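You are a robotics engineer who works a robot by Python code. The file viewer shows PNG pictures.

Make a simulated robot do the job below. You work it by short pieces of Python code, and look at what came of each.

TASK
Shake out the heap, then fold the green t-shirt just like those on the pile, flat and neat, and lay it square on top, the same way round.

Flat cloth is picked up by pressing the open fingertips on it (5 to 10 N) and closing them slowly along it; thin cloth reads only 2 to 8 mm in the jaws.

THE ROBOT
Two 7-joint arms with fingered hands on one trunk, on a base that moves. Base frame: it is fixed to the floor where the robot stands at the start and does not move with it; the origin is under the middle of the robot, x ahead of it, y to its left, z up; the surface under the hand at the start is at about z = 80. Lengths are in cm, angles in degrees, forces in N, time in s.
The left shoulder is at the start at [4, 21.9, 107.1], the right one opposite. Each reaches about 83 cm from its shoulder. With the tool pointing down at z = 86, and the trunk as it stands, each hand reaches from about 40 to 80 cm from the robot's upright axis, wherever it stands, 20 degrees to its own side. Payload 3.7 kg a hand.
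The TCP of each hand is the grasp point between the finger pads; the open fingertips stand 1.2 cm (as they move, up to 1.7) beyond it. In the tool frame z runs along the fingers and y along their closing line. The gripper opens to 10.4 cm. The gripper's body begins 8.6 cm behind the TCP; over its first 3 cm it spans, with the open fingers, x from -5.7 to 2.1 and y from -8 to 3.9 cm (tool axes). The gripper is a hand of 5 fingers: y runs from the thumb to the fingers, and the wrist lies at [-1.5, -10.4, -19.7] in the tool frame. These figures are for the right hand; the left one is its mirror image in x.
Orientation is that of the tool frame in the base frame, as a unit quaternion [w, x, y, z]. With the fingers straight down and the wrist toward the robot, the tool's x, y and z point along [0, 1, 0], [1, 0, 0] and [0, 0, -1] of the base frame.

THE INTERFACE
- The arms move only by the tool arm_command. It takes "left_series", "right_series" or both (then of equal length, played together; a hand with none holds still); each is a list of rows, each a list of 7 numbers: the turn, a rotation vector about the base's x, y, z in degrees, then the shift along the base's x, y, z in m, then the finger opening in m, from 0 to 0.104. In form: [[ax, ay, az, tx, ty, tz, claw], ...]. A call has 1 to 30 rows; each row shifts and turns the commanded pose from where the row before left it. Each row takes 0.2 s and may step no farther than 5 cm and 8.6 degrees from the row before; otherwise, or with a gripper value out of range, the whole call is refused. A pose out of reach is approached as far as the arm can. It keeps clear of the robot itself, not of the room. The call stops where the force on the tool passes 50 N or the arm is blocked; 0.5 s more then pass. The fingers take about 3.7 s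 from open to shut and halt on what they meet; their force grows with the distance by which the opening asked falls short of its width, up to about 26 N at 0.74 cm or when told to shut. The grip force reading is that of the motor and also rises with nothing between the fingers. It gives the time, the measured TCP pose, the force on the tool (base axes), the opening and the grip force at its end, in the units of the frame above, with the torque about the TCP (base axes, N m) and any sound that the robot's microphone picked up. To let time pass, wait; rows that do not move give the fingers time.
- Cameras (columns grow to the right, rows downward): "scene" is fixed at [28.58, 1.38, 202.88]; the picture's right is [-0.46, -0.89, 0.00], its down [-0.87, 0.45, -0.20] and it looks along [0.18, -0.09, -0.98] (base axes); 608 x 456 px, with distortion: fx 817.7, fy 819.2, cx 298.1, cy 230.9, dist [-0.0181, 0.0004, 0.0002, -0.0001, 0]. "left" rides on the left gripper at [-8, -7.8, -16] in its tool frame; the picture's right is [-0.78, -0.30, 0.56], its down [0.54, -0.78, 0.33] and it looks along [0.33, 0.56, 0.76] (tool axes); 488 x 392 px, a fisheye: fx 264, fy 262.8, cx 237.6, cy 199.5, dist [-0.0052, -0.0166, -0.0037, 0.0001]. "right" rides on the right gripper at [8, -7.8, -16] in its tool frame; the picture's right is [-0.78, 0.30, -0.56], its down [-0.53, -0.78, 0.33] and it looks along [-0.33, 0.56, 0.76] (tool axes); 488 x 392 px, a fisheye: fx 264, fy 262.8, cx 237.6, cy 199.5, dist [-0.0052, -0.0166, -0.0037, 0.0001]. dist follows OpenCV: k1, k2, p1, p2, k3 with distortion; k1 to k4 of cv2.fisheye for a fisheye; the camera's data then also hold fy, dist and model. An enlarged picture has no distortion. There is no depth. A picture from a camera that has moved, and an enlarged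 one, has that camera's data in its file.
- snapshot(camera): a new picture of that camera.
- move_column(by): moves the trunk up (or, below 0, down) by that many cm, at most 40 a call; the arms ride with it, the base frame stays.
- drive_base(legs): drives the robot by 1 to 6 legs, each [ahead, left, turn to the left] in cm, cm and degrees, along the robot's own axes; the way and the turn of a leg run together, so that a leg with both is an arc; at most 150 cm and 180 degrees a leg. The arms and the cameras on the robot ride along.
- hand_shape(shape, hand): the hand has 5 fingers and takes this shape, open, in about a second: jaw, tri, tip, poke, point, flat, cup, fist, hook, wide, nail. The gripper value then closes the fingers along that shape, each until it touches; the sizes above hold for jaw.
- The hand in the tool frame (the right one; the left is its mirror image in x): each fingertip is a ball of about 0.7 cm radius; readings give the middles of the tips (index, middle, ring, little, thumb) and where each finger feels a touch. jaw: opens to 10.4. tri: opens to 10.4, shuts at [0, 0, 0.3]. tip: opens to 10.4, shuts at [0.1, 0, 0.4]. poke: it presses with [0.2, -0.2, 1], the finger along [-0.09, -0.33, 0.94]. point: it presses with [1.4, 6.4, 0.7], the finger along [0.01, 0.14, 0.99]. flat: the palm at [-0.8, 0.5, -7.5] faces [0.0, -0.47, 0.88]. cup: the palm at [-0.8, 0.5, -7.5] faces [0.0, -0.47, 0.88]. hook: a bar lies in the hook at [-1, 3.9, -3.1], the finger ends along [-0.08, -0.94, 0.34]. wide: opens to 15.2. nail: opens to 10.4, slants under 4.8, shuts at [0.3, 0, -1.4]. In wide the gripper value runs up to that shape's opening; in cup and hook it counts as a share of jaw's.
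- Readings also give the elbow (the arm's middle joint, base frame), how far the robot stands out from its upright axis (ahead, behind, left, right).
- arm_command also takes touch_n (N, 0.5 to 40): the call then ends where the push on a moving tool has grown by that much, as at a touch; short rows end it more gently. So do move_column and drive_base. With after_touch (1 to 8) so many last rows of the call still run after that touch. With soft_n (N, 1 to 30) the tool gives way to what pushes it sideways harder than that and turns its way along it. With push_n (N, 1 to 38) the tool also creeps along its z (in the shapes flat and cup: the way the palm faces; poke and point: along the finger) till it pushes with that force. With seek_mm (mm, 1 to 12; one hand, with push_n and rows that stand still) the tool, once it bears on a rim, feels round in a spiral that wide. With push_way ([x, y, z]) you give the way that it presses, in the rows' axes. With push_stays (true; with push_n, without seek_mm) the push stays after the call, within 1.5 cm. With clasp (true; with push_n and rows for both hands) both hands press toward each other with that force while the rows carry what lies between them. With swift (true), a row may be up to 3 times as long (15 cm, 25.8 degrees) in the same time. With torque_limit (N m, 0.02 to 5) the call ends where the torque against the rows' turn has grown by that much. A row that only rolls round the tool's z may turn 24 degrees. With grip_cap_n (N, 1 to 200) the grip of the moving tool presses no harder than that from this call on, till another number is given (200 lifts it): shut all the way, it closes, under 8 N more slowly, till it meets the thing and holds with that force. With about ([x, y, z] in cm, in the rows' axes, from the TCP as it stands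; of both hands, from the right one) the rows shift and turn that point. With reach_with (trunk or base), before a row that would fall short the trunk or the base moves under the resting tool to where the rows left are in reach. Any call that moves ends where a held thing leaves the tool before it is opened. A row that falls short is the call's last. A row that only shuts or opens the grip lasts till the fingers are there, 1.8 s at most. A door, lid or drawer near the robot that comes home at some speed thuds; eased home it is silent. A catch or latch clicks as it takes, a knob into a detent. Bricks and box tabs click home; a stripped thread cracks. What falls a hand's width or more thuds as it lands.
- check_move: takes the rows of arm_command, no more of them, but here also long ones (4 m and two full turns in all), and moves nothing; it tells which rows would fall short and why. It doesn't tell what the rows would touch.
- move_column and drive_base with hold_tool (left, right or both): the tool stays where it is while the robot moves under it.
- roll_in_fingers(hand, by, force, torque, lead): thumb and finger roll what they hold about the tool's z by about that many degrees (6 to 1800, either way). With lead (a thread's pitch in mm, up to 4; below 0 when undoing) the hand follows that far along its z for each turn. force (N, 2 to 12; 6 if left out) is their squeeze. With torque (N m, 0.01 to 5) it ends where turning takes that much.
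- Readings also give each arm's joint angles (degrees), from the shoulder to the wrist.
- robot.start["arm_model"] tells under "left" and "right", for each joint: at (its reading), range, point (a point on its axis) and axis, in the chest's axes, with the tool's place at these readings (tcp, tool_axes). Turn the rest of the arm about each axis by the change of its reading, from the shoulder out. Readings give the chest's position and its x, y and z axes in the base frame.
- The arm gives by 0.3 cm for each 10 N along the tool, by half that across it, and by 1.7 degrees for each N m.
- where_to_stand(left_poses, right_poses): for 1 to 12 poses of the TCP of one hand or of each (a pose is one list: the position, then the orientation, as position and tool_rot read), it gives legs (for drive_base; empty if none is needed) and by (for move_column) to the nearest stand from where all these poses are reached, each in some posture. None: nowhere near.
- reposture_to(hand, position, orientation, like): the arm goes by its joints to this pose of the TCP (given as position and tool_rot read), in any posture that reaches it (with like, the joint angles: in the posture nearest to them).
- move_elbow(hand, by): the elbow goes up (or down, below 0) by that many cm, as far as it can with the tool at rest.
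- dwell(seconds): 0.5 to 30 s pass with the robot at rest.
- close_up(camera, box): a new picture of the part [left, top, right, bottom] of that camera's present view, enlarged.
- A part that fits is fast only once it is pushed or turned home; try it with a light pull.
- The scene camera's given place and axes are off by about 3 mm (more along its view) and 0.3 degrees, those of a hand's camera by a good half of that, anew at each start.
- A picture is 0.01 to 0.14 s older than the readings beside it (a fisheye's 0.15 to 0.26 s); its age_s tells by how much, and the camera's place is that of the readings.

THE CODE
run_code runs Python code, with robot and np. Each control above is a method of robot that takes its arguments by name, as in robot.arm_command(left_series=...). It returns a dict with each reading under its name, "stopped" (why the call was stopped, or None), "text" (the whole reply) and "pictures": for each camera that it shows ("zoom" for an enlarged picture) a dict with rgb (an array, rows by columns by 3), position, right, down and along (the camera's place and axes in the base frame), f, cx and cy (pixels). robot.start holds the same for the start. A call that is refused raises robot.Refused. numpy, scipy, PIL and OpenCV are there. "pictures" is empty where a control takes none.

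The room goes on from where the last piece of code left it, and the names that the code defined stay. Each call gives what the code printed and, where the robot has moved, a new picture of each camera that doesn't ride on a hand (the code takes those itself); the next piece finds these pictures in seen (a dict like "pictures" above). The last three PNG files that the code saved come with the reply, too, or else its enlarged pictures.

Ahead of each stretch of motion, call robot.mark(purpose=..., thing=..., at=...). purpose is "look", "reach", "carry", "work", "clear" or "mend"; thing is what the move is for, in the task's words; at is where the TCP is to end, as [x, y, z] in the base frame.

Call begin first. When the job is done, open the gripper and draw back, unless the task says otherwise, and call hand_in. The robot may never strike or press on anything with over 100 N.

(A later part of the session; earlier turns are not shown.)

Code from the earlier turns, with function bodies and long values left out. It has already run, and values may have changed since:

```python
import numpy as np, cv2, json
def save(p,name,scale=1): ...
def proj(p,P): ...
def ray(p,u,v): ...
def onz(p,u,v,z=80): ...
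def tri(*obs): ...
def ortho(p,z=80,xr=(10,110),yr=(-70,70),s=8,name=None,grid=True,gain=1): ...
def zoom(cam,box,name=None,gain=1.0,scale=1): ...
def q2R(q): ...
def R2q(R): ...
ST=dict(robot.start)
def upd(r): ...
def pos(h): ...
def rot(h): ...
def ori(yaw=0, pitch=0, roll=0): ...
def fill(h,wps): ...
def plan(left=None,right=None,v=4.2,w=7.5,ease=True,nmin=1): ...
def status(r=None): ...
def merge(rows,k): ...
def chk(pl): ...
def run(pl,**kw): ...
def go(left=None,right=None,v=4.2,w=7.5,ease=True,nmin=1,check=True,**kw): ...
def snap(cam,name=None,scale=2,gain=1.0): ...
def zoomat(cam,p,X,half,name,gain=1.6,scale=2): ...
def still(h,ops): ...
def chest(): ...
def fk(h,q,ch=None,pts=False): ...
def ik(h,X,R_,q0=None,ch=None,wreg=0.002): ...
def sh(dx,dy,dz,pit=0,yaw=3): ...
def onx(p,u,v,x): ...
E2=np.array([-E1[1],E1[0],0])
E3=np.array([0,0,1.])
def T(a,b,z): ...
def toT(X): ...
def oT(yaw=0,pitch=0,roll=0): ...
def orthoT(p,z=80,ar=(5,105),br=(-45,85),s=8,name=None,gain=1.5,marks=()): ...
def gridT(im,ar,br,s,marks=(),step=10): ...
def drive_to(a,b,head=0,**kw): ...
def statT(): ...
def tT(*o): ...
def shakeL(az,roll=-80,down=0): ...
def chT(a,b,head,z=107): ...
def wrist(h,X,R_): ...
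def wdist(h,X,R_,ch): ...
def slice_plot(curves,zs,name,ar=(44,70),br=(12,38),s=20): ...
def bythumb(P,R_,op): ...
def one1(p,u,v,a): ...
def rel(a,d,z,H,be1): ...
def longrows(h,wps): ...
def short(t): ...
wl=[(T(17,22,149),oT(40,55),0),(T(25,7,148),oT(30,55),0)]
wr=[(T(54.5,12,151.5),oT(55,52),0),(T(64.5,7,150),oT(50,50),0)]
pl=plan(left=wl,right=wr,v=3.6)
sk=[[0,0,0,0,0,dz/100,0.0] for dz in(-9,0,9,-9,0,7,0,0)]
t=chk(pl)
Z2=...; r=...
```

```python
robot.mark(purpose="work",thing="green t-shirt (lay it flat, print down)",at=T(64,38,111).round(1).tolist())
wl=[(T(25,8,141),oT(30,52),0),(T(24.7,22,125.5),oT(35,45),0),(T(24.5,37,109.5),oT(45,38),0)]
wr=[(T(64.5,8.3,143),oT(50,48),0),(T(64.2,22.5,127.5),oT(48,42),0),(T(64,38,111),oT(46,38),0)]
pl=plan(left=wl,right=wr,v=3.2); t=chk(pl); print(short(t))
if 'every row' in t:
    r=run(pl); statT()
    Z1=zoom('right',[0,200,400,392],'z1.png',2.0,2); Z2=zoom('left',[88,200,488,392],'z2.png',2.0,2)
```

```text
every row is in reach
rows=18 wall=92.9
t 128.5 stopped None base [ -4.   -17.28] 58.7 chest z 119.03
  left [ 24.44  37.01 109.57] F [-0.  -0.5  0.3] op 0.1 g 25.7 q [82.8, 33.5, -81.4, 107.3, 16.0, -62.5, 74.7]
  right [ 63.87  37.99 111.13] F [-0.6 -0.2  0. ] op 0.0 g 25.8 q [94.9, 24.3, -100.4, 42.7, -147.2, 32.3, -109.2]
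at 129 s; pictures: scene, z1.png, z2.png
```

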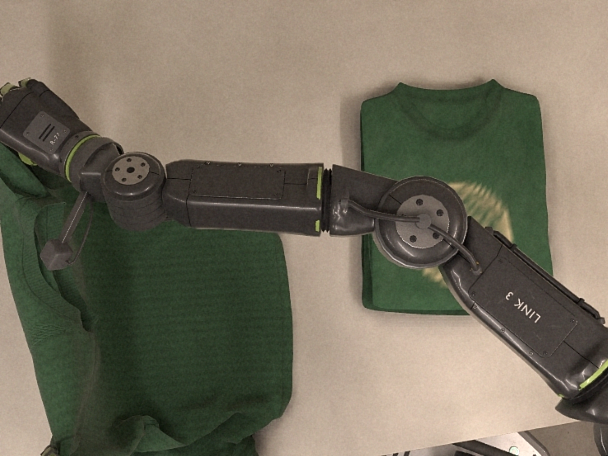

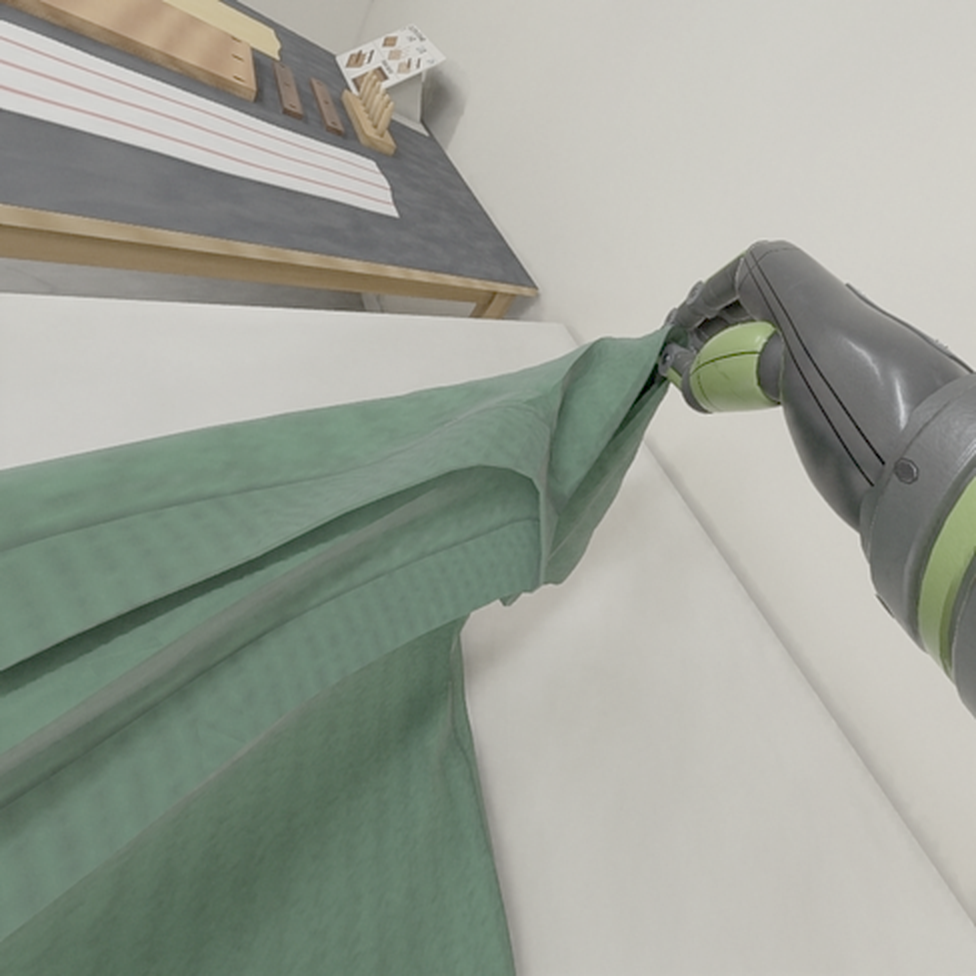

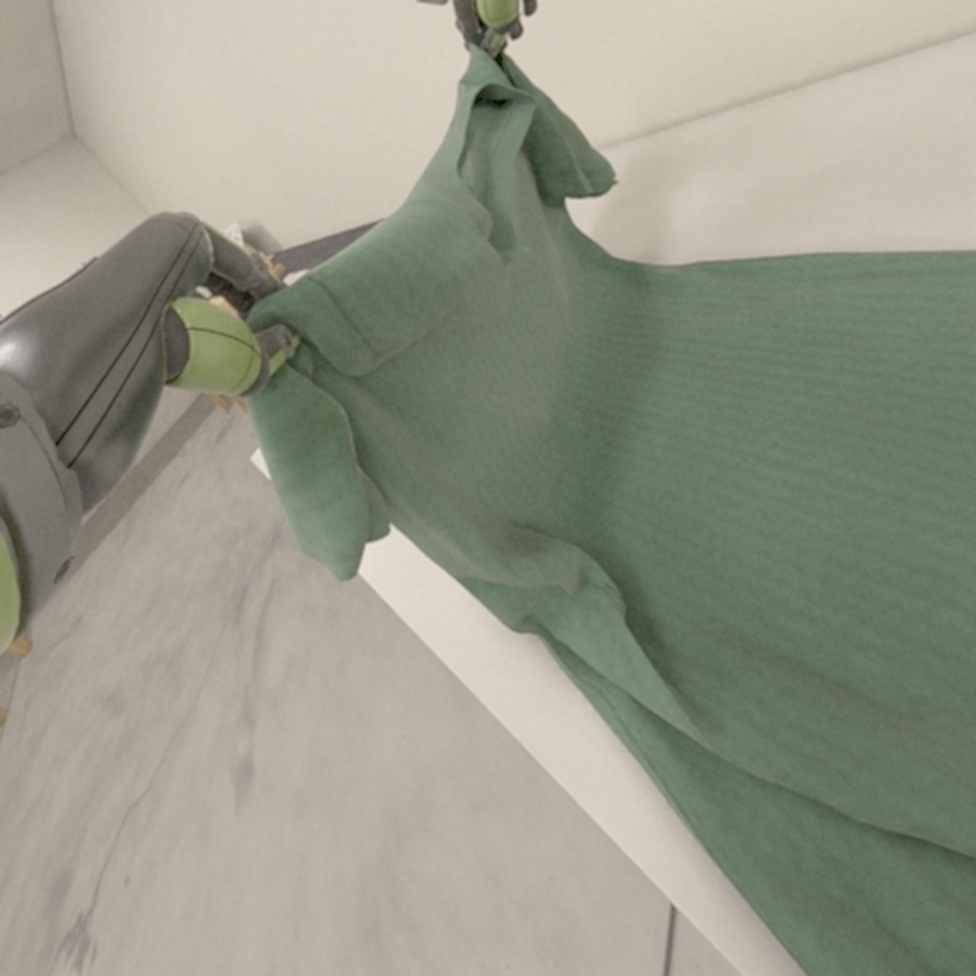

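```python
for db in(28,31):
  for dz in (0,10):
    wl=[(pos('left')-db*E2+dz*E3,None,0),(T(24.3,52-db,95+dz),oT(50,30),0),(T(24,65-db,83+dz),oT(55,22),0)]
    wr=[(pos('right')-db*E2+dz*E3,None,0),(T(63.5,53.5-db,96+dz),oT(47,34),0),(T(63,67.5-db,82.5+dz),oT(48,35),0)]
    print(db,dz,short(robot.check_move(left_series=longrows('left',wl),right_series=longrows('right',wr))['text']))
```

```text
28 0 right hand would fall short: row 2, 3 (row 2: joint 5 at its end (1 is at the shoulder); short by 10.6 cm and 2.0 degrees; the last pose is in reach with the trunk moved by -15.0 cm; with reach_with the robot looks for a place from which the rows are in reach)
28 10 right hand would fall short: row 3 (row 3: the arm is stretched; short by 1.1 cm and 0.0 degrees; the last pose is in reach with the trunk moved by -5.0 cm; with reach_with the robot looks for a place from which the rows are in reach)
31 0 right hand would fall short: row 2, 3 (row 2: joint 5 at its end (1 is at the shoulder); short by 9.0 cm and 2.0 degrees; the last pose is in reach with the trunk moved by -5.0 cm; with reach_with the robot looks for a place from which the rows are in reach)
31 10 right hand would fall short: row 3 (row 3: joint 5 at its end (1 is at the shoulder); short by 10.2 cm and 1.0 degrees; another posture of the arm reaches the last pose; with reach_with the robot looks for a place from which the rows are in reach)
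at 129 s; pictures: scene
```

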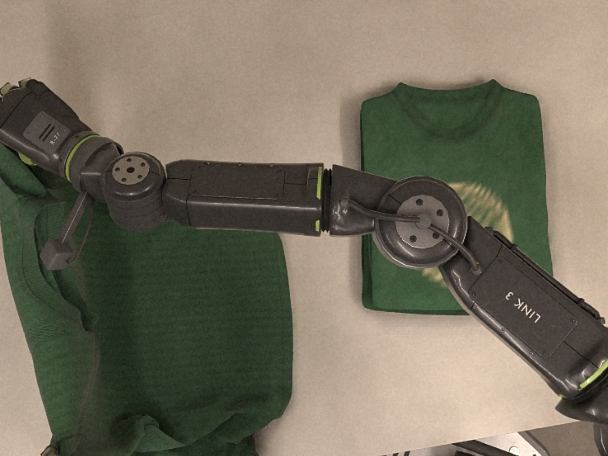

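```python
for db in(32,34):
  for dz,pit,yaw in ((10,18,50),(12,22,55),(12,15,55)):
    wl=[(pos('left')-db*E2,None,0),(pos('left')-db*E2+dz*E3,None,0),(T(24.3,52-db,95+dz),oT(50,30),0),(T(24,65-db,83+dz),oT(55,22),0)]
    wr=[(pos('right')-db*E2,None,0),(pos('right')-db*E2+dz*E3,None,0),(T(63.5,53.5-db,96+dz),oT(yaw,pit+4),0),(T(63,67.5-db,82.5+dz),oT(yaw,pit),0)]
    print(db,dz,pit,short(robot.check_move(left_series=longrows('left',wl),right_series=longrows('right',wr))['text']))
```

```text
32 10 18 right hand would fall short: row 4 (row 4: the arm is stretched; short by 0.5 cm and 0.0 degrees; the last pose is in reach with the trunk moved by -5.0 cm; with reach_with the robot looks for a place from which the rows are in reach)
32 12 22 every row is in reach
32 12 15 right hand would fall short: row 4 (row 4: joint 7 at its end (1 is at the shoulder); short by 1.3 cm and 0.0 degrees; no clear posture reaches the last pose from here; it does with the base 10.0 cm ahead and 0.0 to the left; with reach_with the robot looks for a place from which the rows are in reach)
34 10 18 left hand would fall short: row 1, 2 (row 1: the arm would meet the robot's body; short by 1.4 cm and 0.0 degrees; another posture of the arm reaches the last pose; with reach_with the robot looks for a place from which the rows are in reach)
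34 12 22 left hand would fall short: row 1, 2 (row 1: the arm would meet the robot's body; short by 1.4 cm and 0.0 degrees; another posture of the arm reaches the last pose; with reach_with the robot looks for a place from which the rows are in reach)
34 12 15 left hand would fall short: row 1, 2 (row 1: the arm would meet the robot's body; short by 1.4 cm and 0.0 degrees; another posture of the arm reaches the last pose; with reach_with the robot looks for a place from which the rows are in reach)
at 129 s; pictures: scene
```

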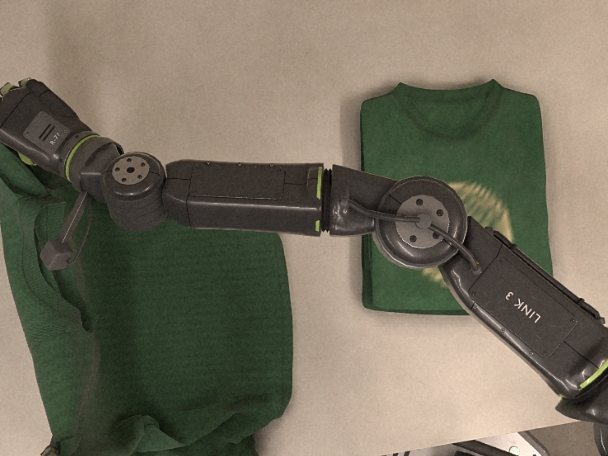

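```python
robot.mark(purpose="work",thing="green t-shirt (lay it flat, print down)",at=T(63,67.5,82.5).round(1).tolist())
r=drive_to(-4,14.7,58.7,hold_tool='both'); statT(); print(r['text'][-120:])
```

```text
wall 136
t 135.4 stopped None base [-3.65  6.27] 58.4 chest z 119.27
  left [ 24.79  37.1  109.57] F [-0.2 -0.2  0.2] op 0.1 g 26.0 q [81.5, 6.6, -85.3, 130.0, 8.9, -110.3, 86.8]
  right [ 64.18  37.85 111.05] F [-0.4  0.1 -0.4] op 0.0 g 25.5 q [99.4, 72.3, -99.6, 102.9, -157.5, 44.3, -103.7]
.37, 119.27]
chest axes: [[0.7545, 0.6563, -0.0022], [-0.6563, 0.7545, 0.0022], [0.0031, -0.0002, 1.0]]
cut short: leg 1
at 136 s; pictures: scene
```

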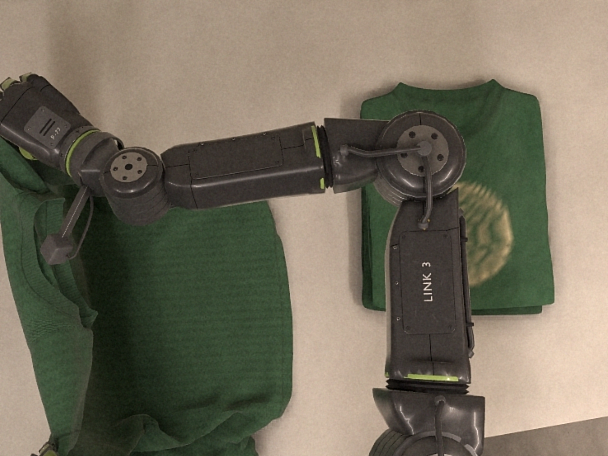

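```python
print(r['stopped'])
r=robot.move_column(by=-12); upd(r)
r=drive_to(-3.7,15,58.4); statT(); print(r['text'][-60:])
wl=[(T(24.3,55,90),oT(52,28),0),(T(24,65,83),oT(55,22),0)]
wr=[(T(63.5,56.5,90.5),oT(53,26),0),(T(63,67.5,82.5),oT(55,22),0)]
pl=plan(left=wl,right=wr,v=3.0); t=chk(pl); print(short(t))
if 'every row' in t:
    r=run(pl); statT()
    Z1=zoom('right',[0,200,400,392],'z1.png',2.0,2); Z2=zoom('left',[88,200,488,392],'z2.png',2.0,2)
```

```text
None
wall 48
t 139.8 stopped None base [-3.64 15.53] 58.7 chest z 107.22
  left [24.81 45.94 97.48] F [ 0.2 -0.4  0.2] op 0.1 g 25.9 q [81.4, 6.5, -85.2, 129.8, 8.9, -110.3, 86.7]
  right [64.18 46.69 99.04] F [-0.9  0.1 -0.2] op 0.0 g 25.6 q [99.5, 72.3, -99.6, 102.8, -157.4, 44.2, -103.8]
-0.0018], [-0.6563, 0.7545, 0.0019], [0.0026, -0.0003, 1.0]]
every row is in reach
rows=11 wall=93.3
t 143.1 stopped None base [-3.64 15.51] 58.7 chest z 107.21
  left [23.97 65.03 82.98] F [-0.1 -0.7  0.5] op 0.1 g 26.1 q [71.4, 24.5, -86.1, 104.3, 14.2, -77.9, 82.2]
  right [63.04 67.57 82.58] F [-1.  -0.3 -0.1] op 0.0 g 25.9 q [84.9, 23.9, -106.7, 34.6, -111.5, 20.4, -140.3]
at 143 s; pictures: scene, z1.png, z2.png
```

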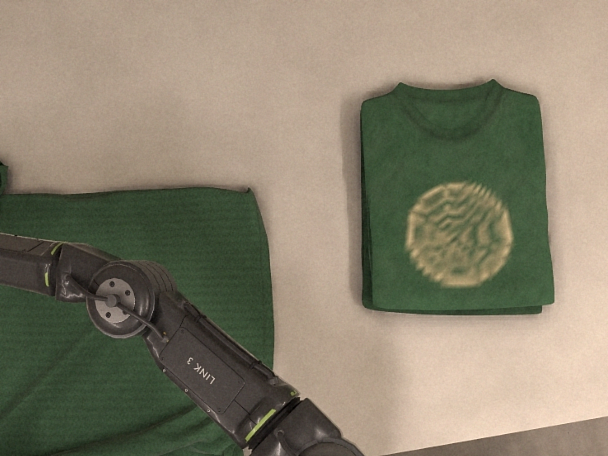

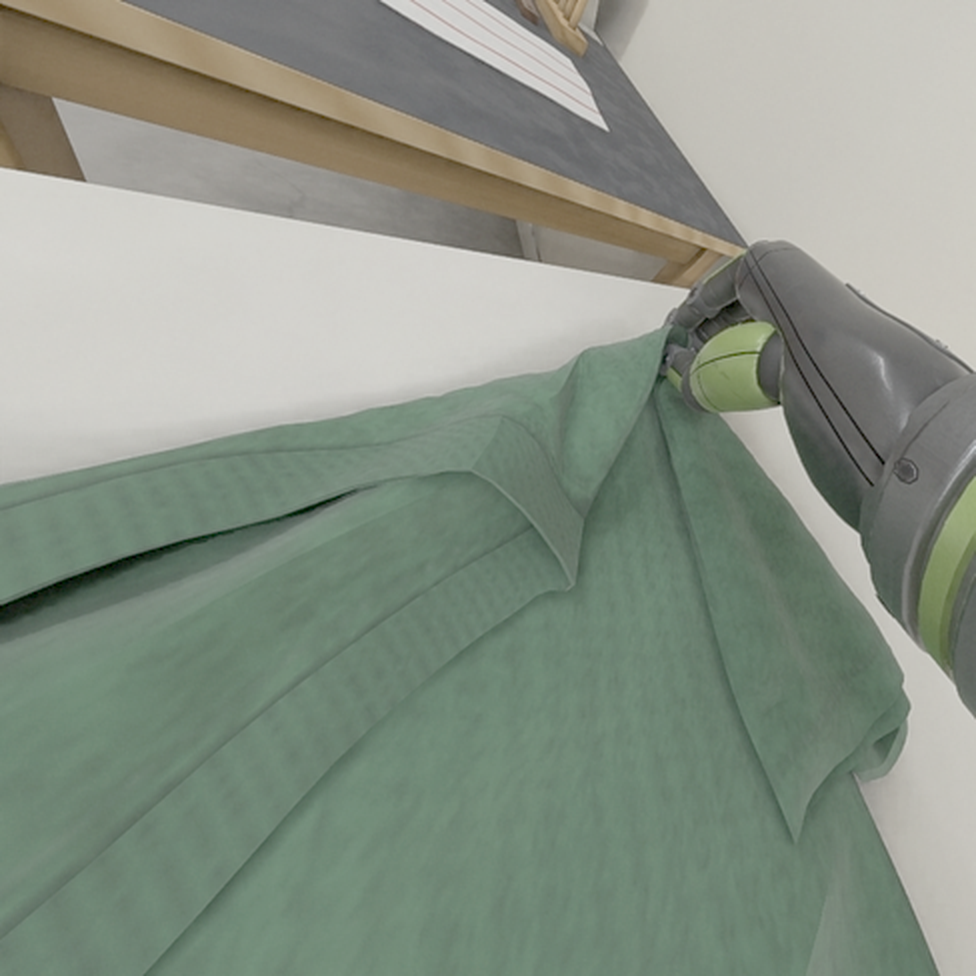

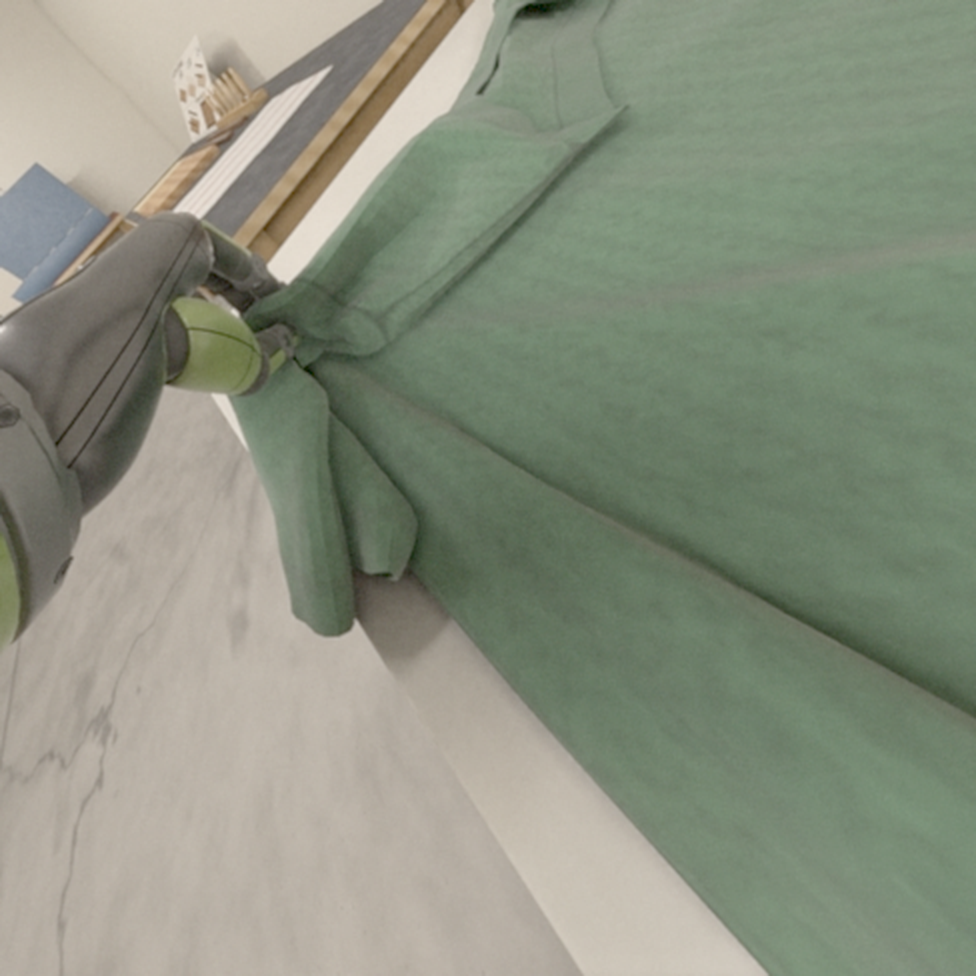

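```python
robot.mark(purpose="clear",thing="green t-shirt",at=T(56,58,100).round(1).tolist())
pl=plan(left=[(T(24,65,88),oT(55,18),5),(T(28,58,100),oT(50,5),5)],right=[(T(63,67.5,88),oT(55,22),5),(T(56,58,100),oT(55,5),5)],v=3)
for h in pl:
    for row in pl[h]: row[6]=max(row[6],0.04)
    pl[h]=[[0,0,0,0,0,0,0.035]]+pl[h]
t=chk(pl); print(short(t))
if 'every row' in t:
    r=run(pl); statT()
    Lc=snap('left'); Rc=snap('right'); S=snap('scene')
    ZL=zoom('left',[88,120,488,392],None); ZR=zoom('right',[0,120,400,392],None)
    orthoT(ZL,z=80.5,ar=(5,95),br=(-10,85),s=10,name='o1.png',gain=1.9)
    orthoT(ZR,z=80.5,ar=(5,95),br=(-10,85),s=10,name='o2.png',gain=1.9)
    orthoT(S,z=80.5,ar=(5,95),br=(-10,85),s=10,name='o3.png',gain=1.9)
```

```text
every row is in reach
rows=11 wall=57.6
t 147.2 stopped None base [-3.65 15.52] 58.7 chest z 107.18
  left [ 28.06  57.99 100.03] F [ 0.1 -0.4  0.3] op 4.85 g 0.0 q [92.8, 10.3, -71.7, 92.1, 53.3, -93.8, 66.3]
  right [55.93 58.01 99.98] F [-0.3 -0.1  0. ] op 4.82 g 0.1 q [111.6, 39.5, -106.2, 67.9, -97.5, 58.5, -144.0]
at 147 s; pictures: scene, o1.png, o2.png, o3.png
```

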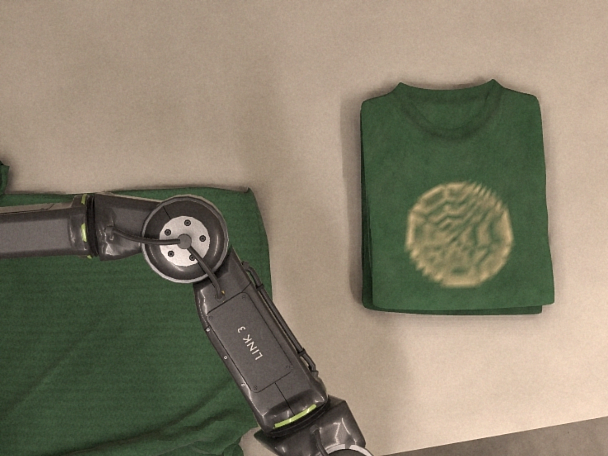

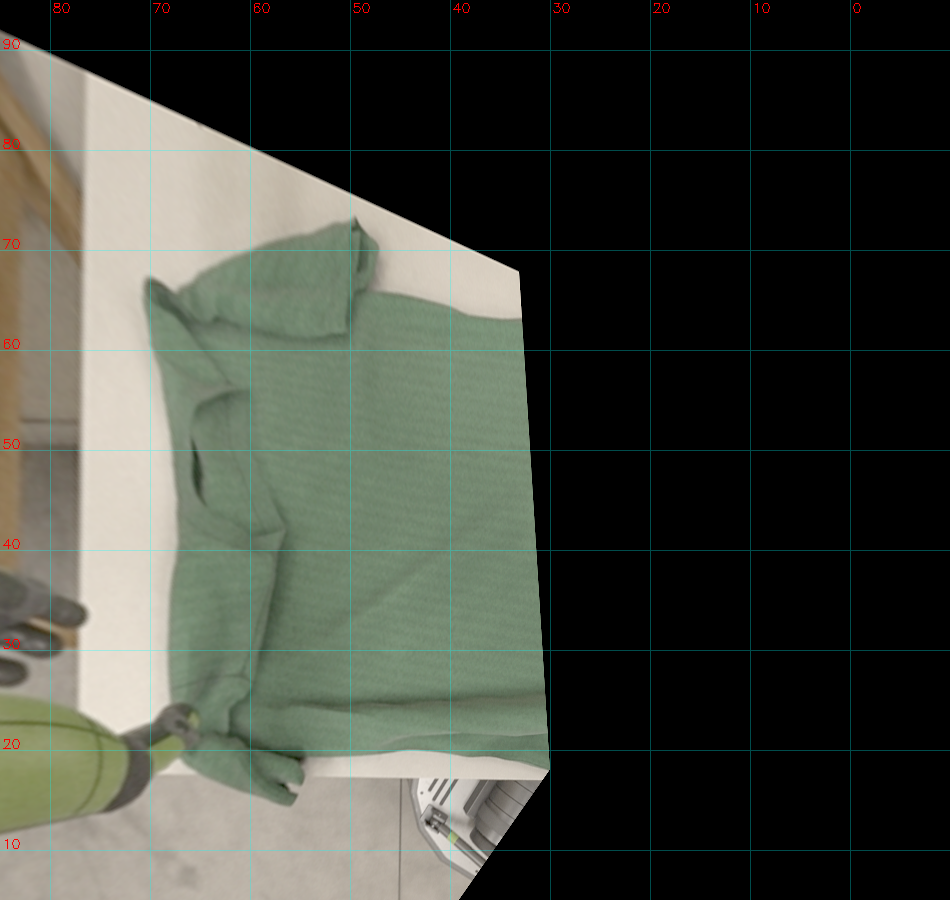

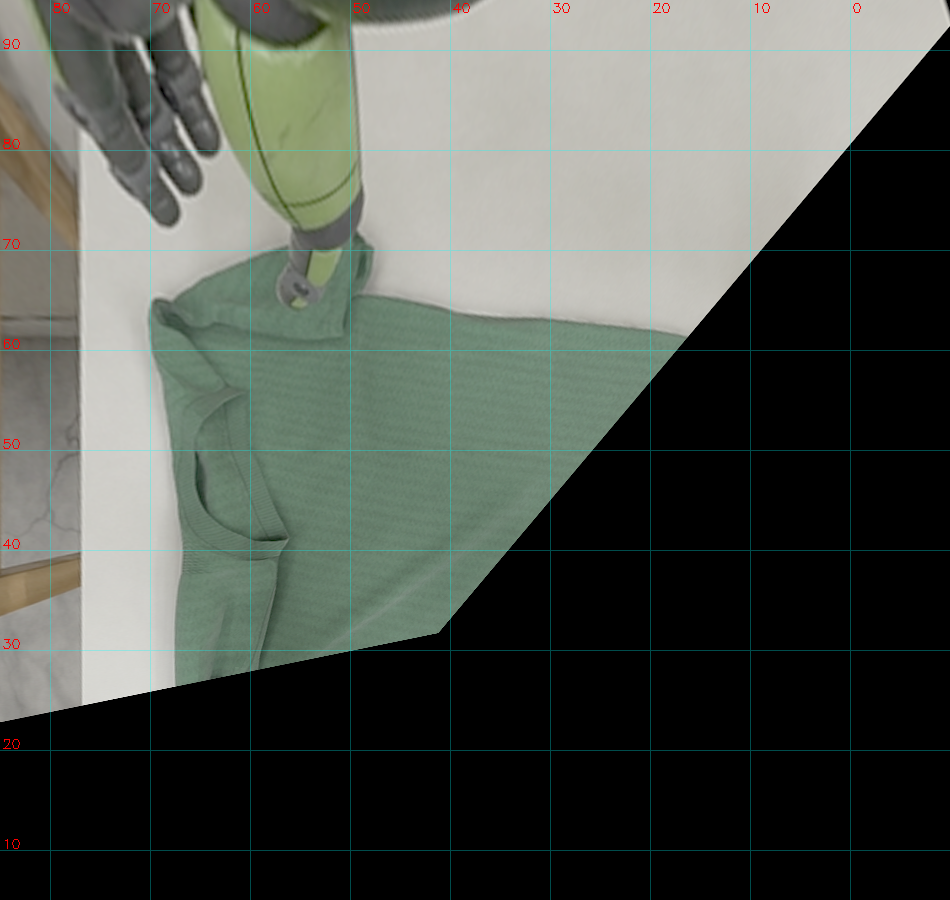

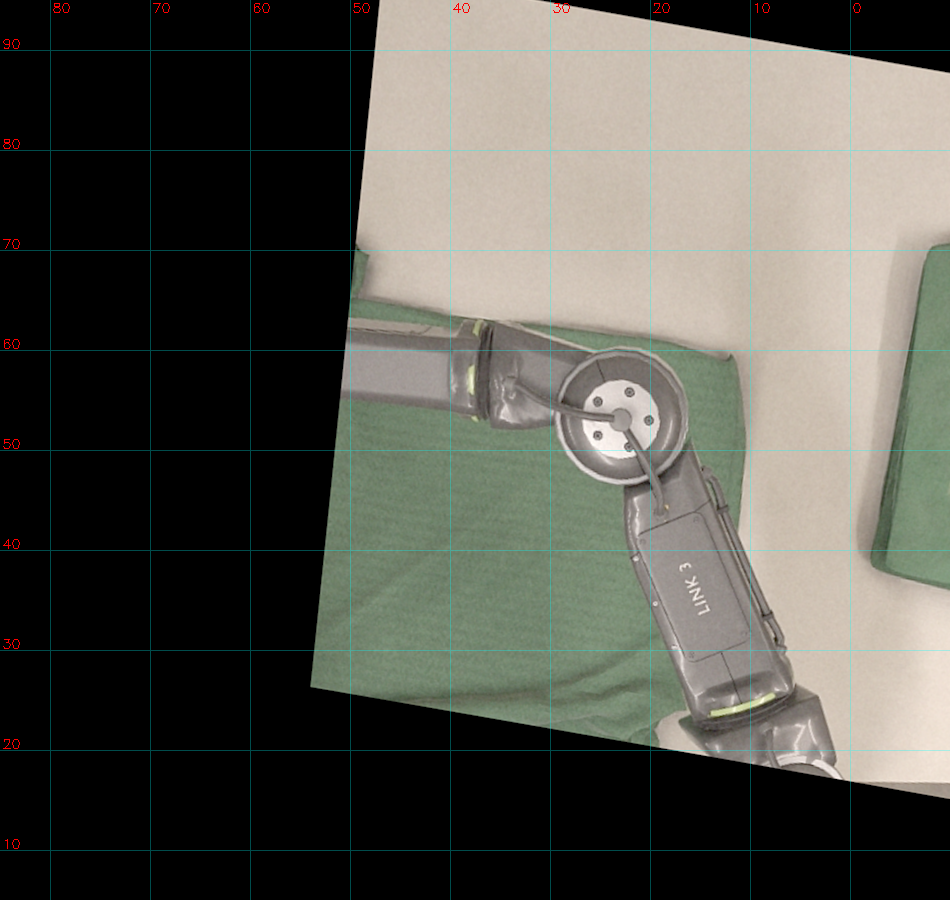

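```python
Z1=zoomat('left',Lc,T(36,60,81),95,'z1.png',2.0); Z2=zoomat('right',Rc,T(46,61,81),95,'z2.png',2.0)
print(toT(Lc['position']),toT(Rc['position']))
orthoT(Z1,z=81,ar=(12,62),br=(45,80),s=20,name='o1.png',gain=2.0);
```

```text
[ 28.29  45.87 115.28] [ 44.16  55.17 115.29]
at 147 s; pictures: z1.png, z2.png, o1.png
```

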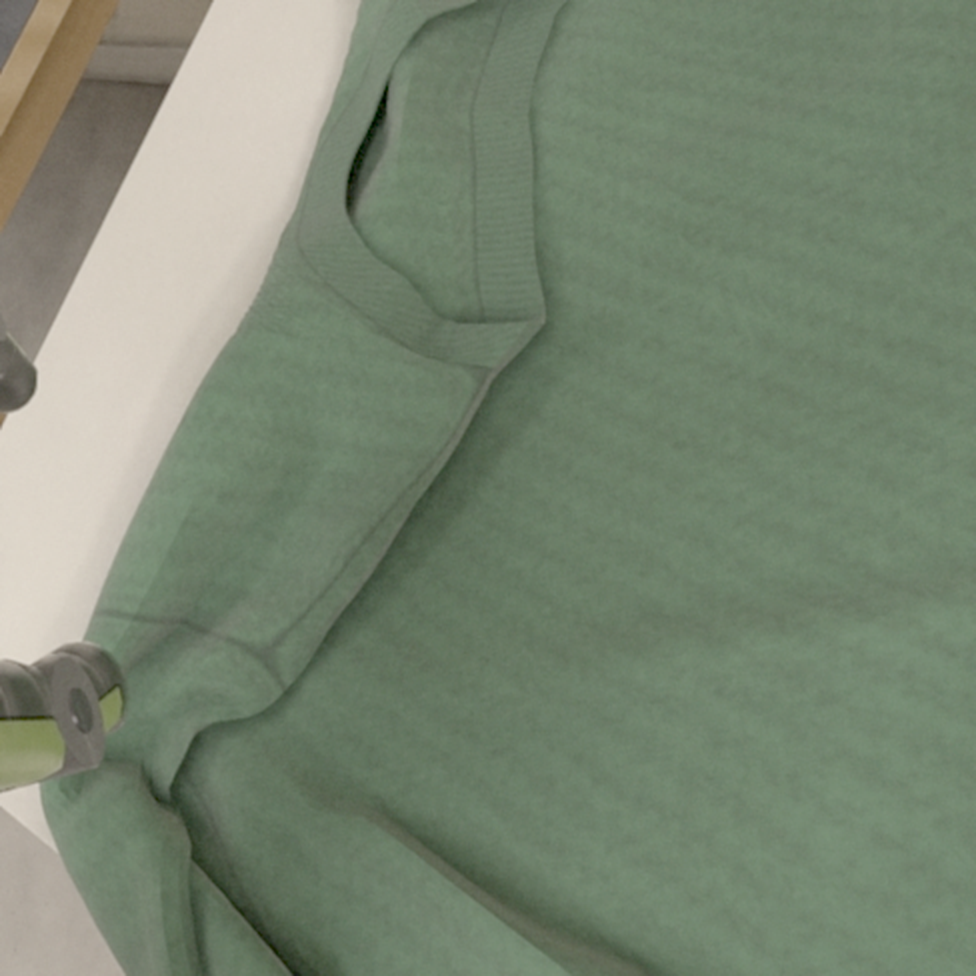

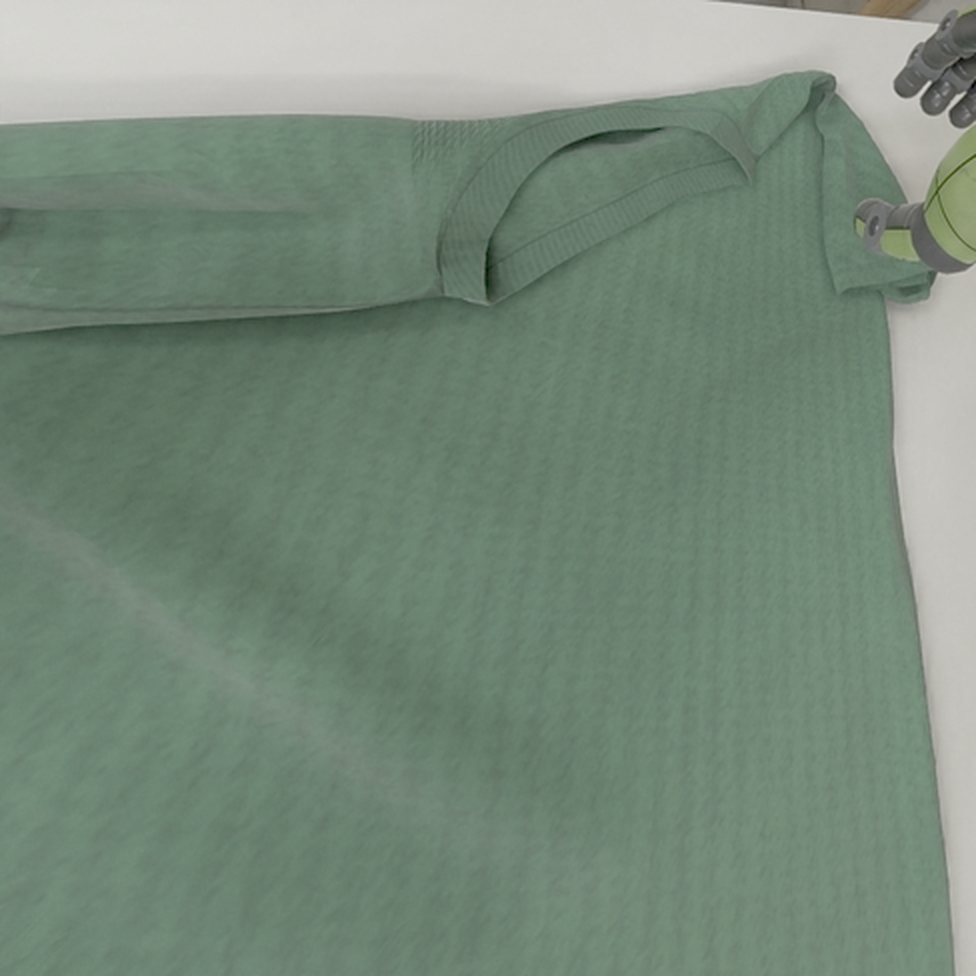

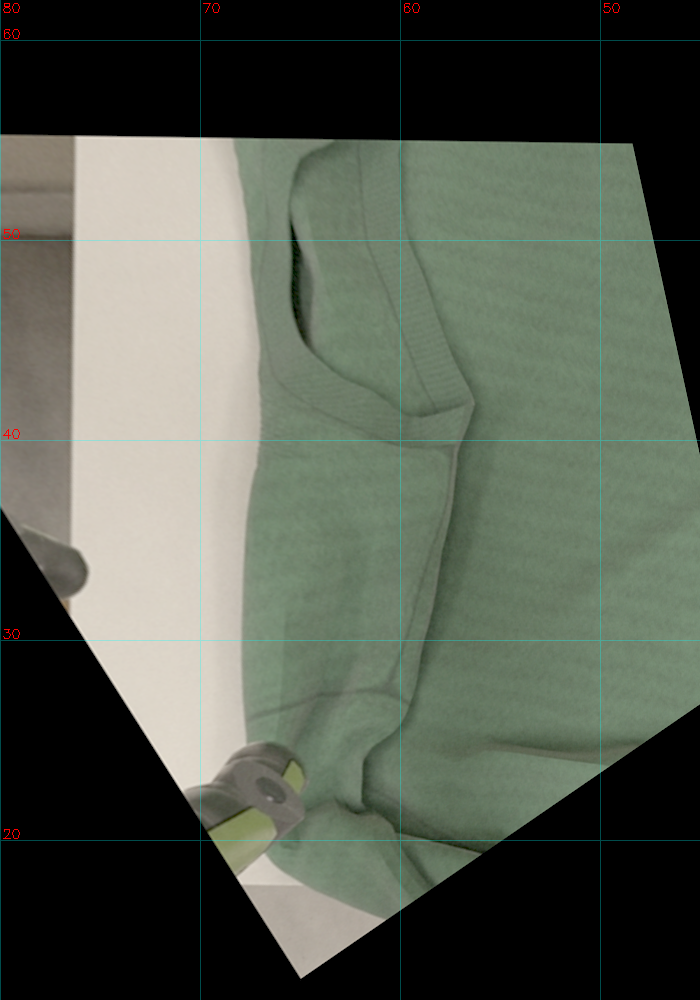

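```python
print('tip',tT((Z1,543,320),(Z2,490,303)),'base',tT((Z1,492,370),(Z2,443,293)))
print('band back',tT((Z1,482,320),(Z2,490,268)),'crinkle',tT((Z1,262,297),(Z2,420,124)))
Z3=zoomat('right',Rc,T(30,60,81),60,'z2.png',2.0)
def tipz(R_,op,h='left'):
    P=[[0,-(op/2+0.7),0.3],[-0.6 if h=='left' else .6,op/2+0.7,0.4],[1.1 if h=='left' else -1.1,op/2+0.7,0.4]]
    return np.array([R_.apply(p) for p in P])
R_=oT(80,38)
print(tipz(R_,4).round(2))
wl=[(bythumb((32,55.5,85),R_,4),R_,4),(bythumb((32.3,56.5,81.4),R_,4),R_,4),(bythumb((32.8,60.5,81.4),R_,4),R_,4),(T(31.5,68,89),oT(80,15),0),(T(30.5,75,82.5),oT(80,0),0)]
print(short(robot.check_move(left_series=longrows('left',wl))['text']))
for w in wl: q,a,b=ik('left',w[0],w[1]); print(q,a,b,[toT(x).round(0) for x in np.array(fk('left',q,pts=True)[2])[[3,5]]])
```

```text
tip (array([41.42, 56.08, 82.05]), array([0.08, 0.08])) base (array([39.57, 57.17, 81.36]), array([0.04, 0.04]))
band back (array([41.23, 57.96, 81.55]), array([0.04, 0.04])) crinkle (array([38.91, 64.73, 84.96]), array([0.45, 0.45]))
[[-0.9  -1.72 -1.9 ]
 [ 1.63  1.83  1.35]
 [ 0.12  2.61  1.35]]
every row is in reach
[  80.  -11. -101.   80.   12. -110.  107.] 0.0 0.0 [array([  2.,  52., 102.]), array([27., 37., 96.])]
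[  76.  -11. -103.   75.   10. -106.  109.] 0.0 0.0 [array([ 2., 51., 99.]), array([28., 39., 92.])]
[  77.   -9. -102.   71.    9.  -99.  107.] 0.0 0.0 [array([  1.,  52., 100.]), array([28., 43., 93.])]
[ 85.  -1. -85.  67.  31. -91.  88.] 0.0 0.0 [array([ -2.,  56., 105.]), array([ 28.,  53., 106.])]
[ 82.  -4. -80.  38.  43. -74.  68.] 0.0 0.0 [array([ -0.,  55., 103.]), array([ 27.,  65., 103.])]
at 147 s; pictures: scene, z2.png
```

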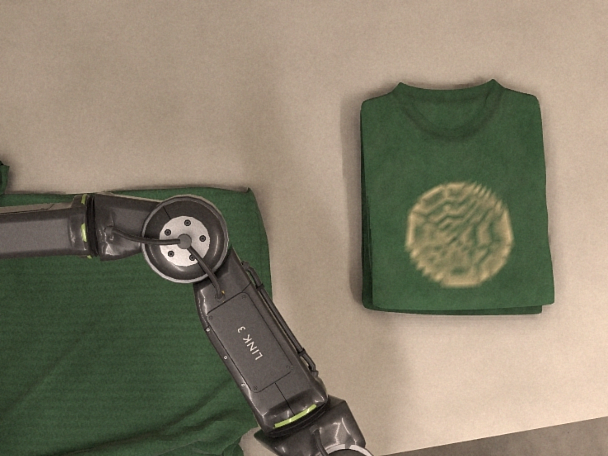

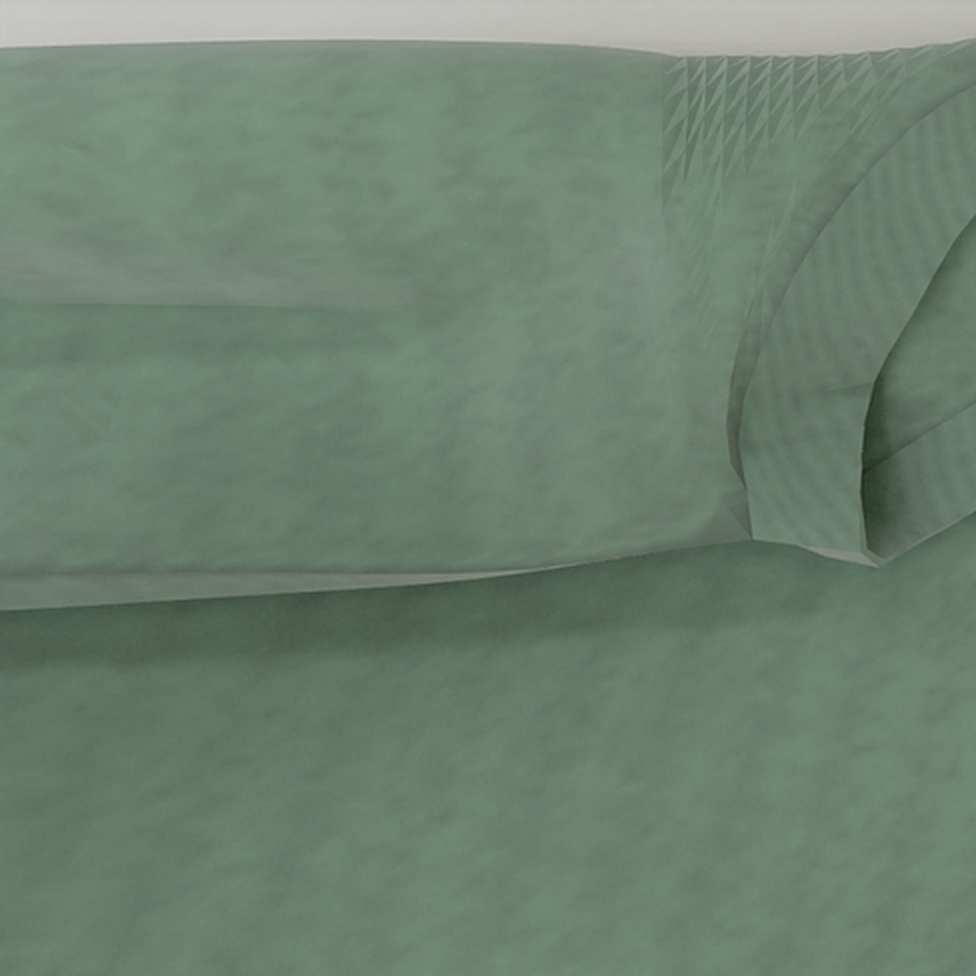

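```python
robot.mark(purpose="reach",thing="green t-shirt (folded-back shoulder)",at=bythumb((32.8,61,81.3),R_,4).round(1).tolist())
go(left=[(bythumb((31.8,55,87),oT(75,32),4),oT(75,32),4),(bythumb((32.2,56,82.4),R_,4),R_,4)],v=3)
rows=[[0,0,0,0,0,-0.004,0.04]]*6+[[0,0,0,0,0,0.003,0.04]]
r=run({'left':rows},touch_n=2.5,after_touch=1); statT()
print('thumb',toT(pos('left')+rot('left').apply(ST['left_fingertips'][4])))
```

```text
rows=9 wall=3.0
rows=7 wall=31.6
t 151.7 stopped None base [-3.64 15.52] 58.7 chest z 107.3
  left [32.52 57.95 83.32] F [-0.1 -0.   0.6] op 4.17 g 0.0 q [67.0, -10.0, -92.4, 76.3, -5.5, -107.2, 98.6]
  right [ 55.98  58.02 100.07] F [-0.5 -0.3  0. ] op 4.82 g 0.1 q [111.6, 39.4, -106.2, 67.8, -97.5, 58.5, -144.0]
thumb [32.15 55.81 81.29]
at 152 s; pictures: scene
```

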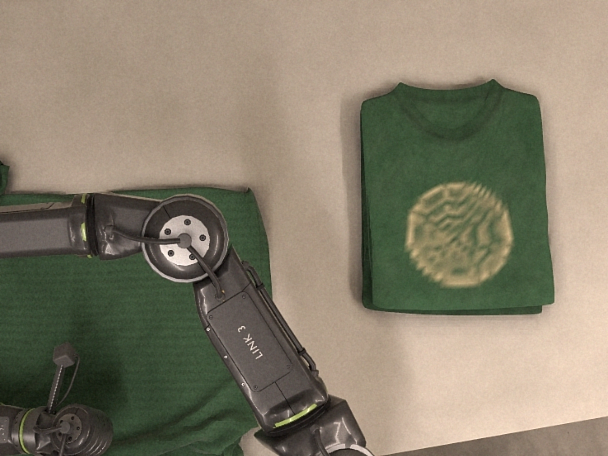

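```python
print(r['text'][-250:])
p=pos('left'); go(left=[(p+T(0.8,5,0.1),None,4)],v=1.3); statT()
Lc=snap('left'); Rc=snap('right'); zoomat('left',Lc,pos('left'),80,'z1.png',2.0); zoomat('right',Rc,pos('left'),70,'z2.png',2.0);
```

```text
w 7
trunk travel left (down, up): [-31.0, 16.1]
robot x, y, heading: [1.2, 15.9, 41.2]
stands out: [74.0, 39.0, 28.0, 48.0]
chest position: [1.33, 15.85, 107.3]
chest axes: [[0.7546, 0.6562, -0.0025], [-0.6562, 0.7546, 0.0019], [0.0031, 0.0002, 1.0]]
rows=6 wall=30.1
t 153.8 stopped None base [-3.65 15.52] 58.7 chest z 107.3
  left [33.3  62.92 83.38] F [ 0.  -0.5  0. ] op 3.96 g 0.0 q [68.2, -7.9, -90.4, 70.4, -5.3, -99.0, 97.2]
  right [ 55.98  58.01 100.08] F [-0.7 -0.2 -0.1] op 4.82 g 0.0 q [111.6, 39.4, -106.2, 67.9, -97.5, 58.5, -144.0]
at 154 s; pictures: scene, z1.png, z2.png
```

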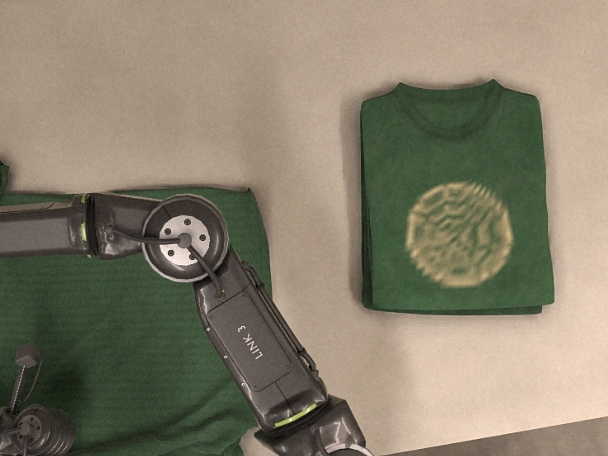

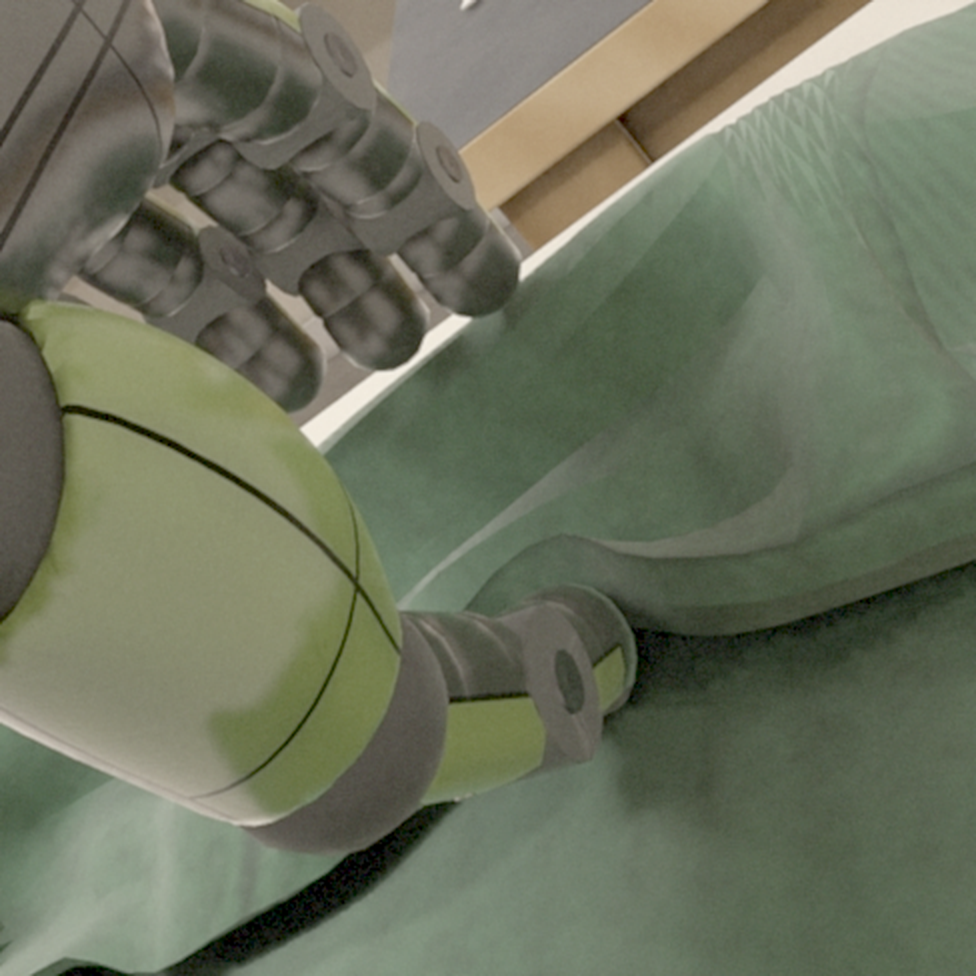

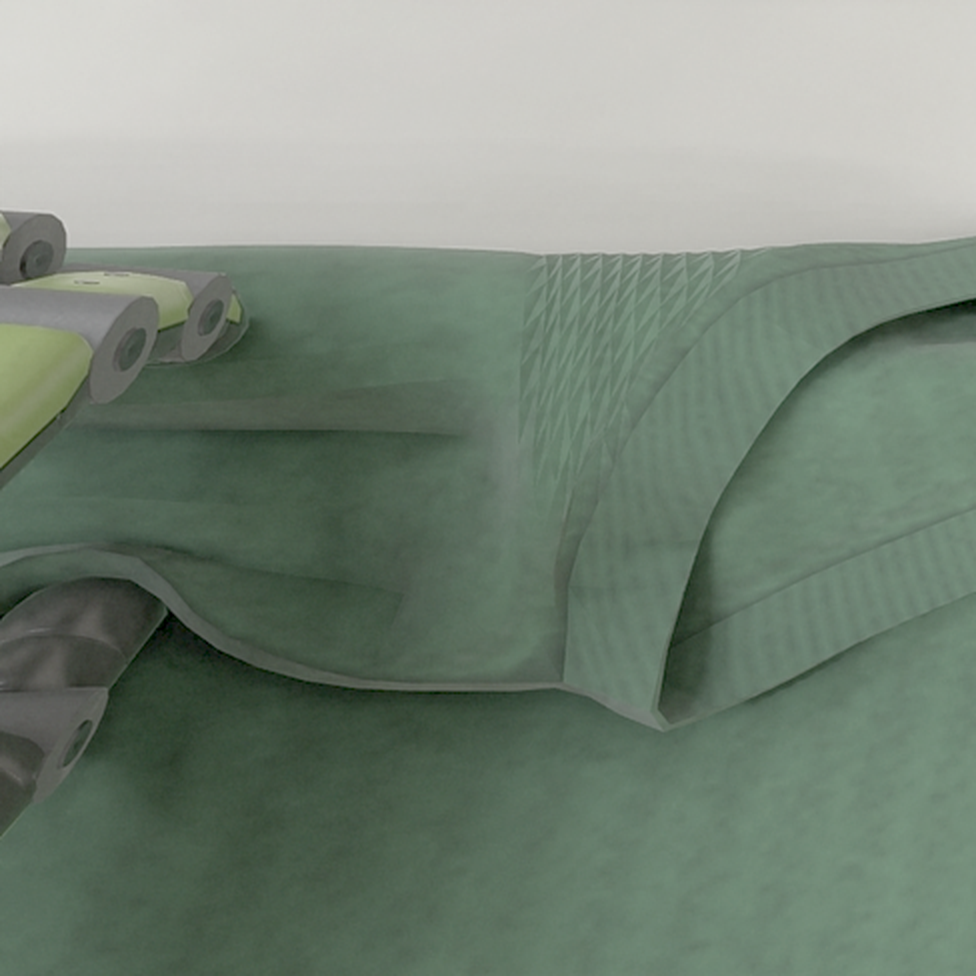

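```python
r=run({'left':[[0,0,0,*map(float,T(0.05,0.3,0)/100),0.03]]+still('left',[1.5,0,0])['left']}); statT(); print(ST['left_fingertips'])
robot.mark(purpose="work",thing="green t-shirt (turn the shoulder out flat)",at=T(31,73.5,82.3).round(1).tolist())
r=go(left=[(T(32.8,66,87),oT(80,25),0),(T(32,71,86.5),oT(80,10),0),(T(31,74,82.5),oT(80,0),0)],v=2.5); statT()
Lc=snap('left'); Rc=snap('right'); ZR=zoom('right',[0,120,400,392],None); orthoT(ZR,z=80.5,ar=(5,85),br=(30,85),s=12,name='o2.png',gain=1.9); zoomat('left',Lc,pos('left'),130,'z1.png',2.0);
```

```text
rows=4 wall=30.7
t 155.7 stopped stopped in row 4 (left hand): the held thing left the tool; the commanded pose is now the measured one base [-3.65 15.52] 58.7 chest z 107.3
  left [33.33 63.19 83.44] F [ 0.4 -0.6  0.2] op 0.0 g 0.2 q [68.3, -7.8, -90.2, 70.2, -5.3, -98.6, 97.1]
  right [ 55.98  58.01 100.08] F [-0.7 -0.2  0. ] op 4.82 g 0.0 q [111.6, 39.4, -106.2, 67.9, -97.5, 58.5, -144.0]
[[-0.6, 0.59, 0.53], [1.09, 0.41, 0.42], [2.78, -0.04, 0.08], [4.34, 0.21, -1.14], [0.0, -0.49, 0.28]]
rows=8 wall=23.7
t 157.8 stopped None base [-3.64 15.51] 58.7 chest z 107.32
  left [31.02 74.02 82.56] F [ 0.7 -0.4  0.2] op 0.0 g 3.0 q [81.3, -4.5, -80.3, 40.1, 41.9, -75.4, 69.9]
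  right [ 55.98  58.   100.07] F [-0.6 -0.1 -0.1] op 4.82 g 0.1 q [111.6, 39.6, -106.2, 68.1, -97.6, 58.5, -143.9]
at 158 s; pictures: scene, o2.png, z1.png
```

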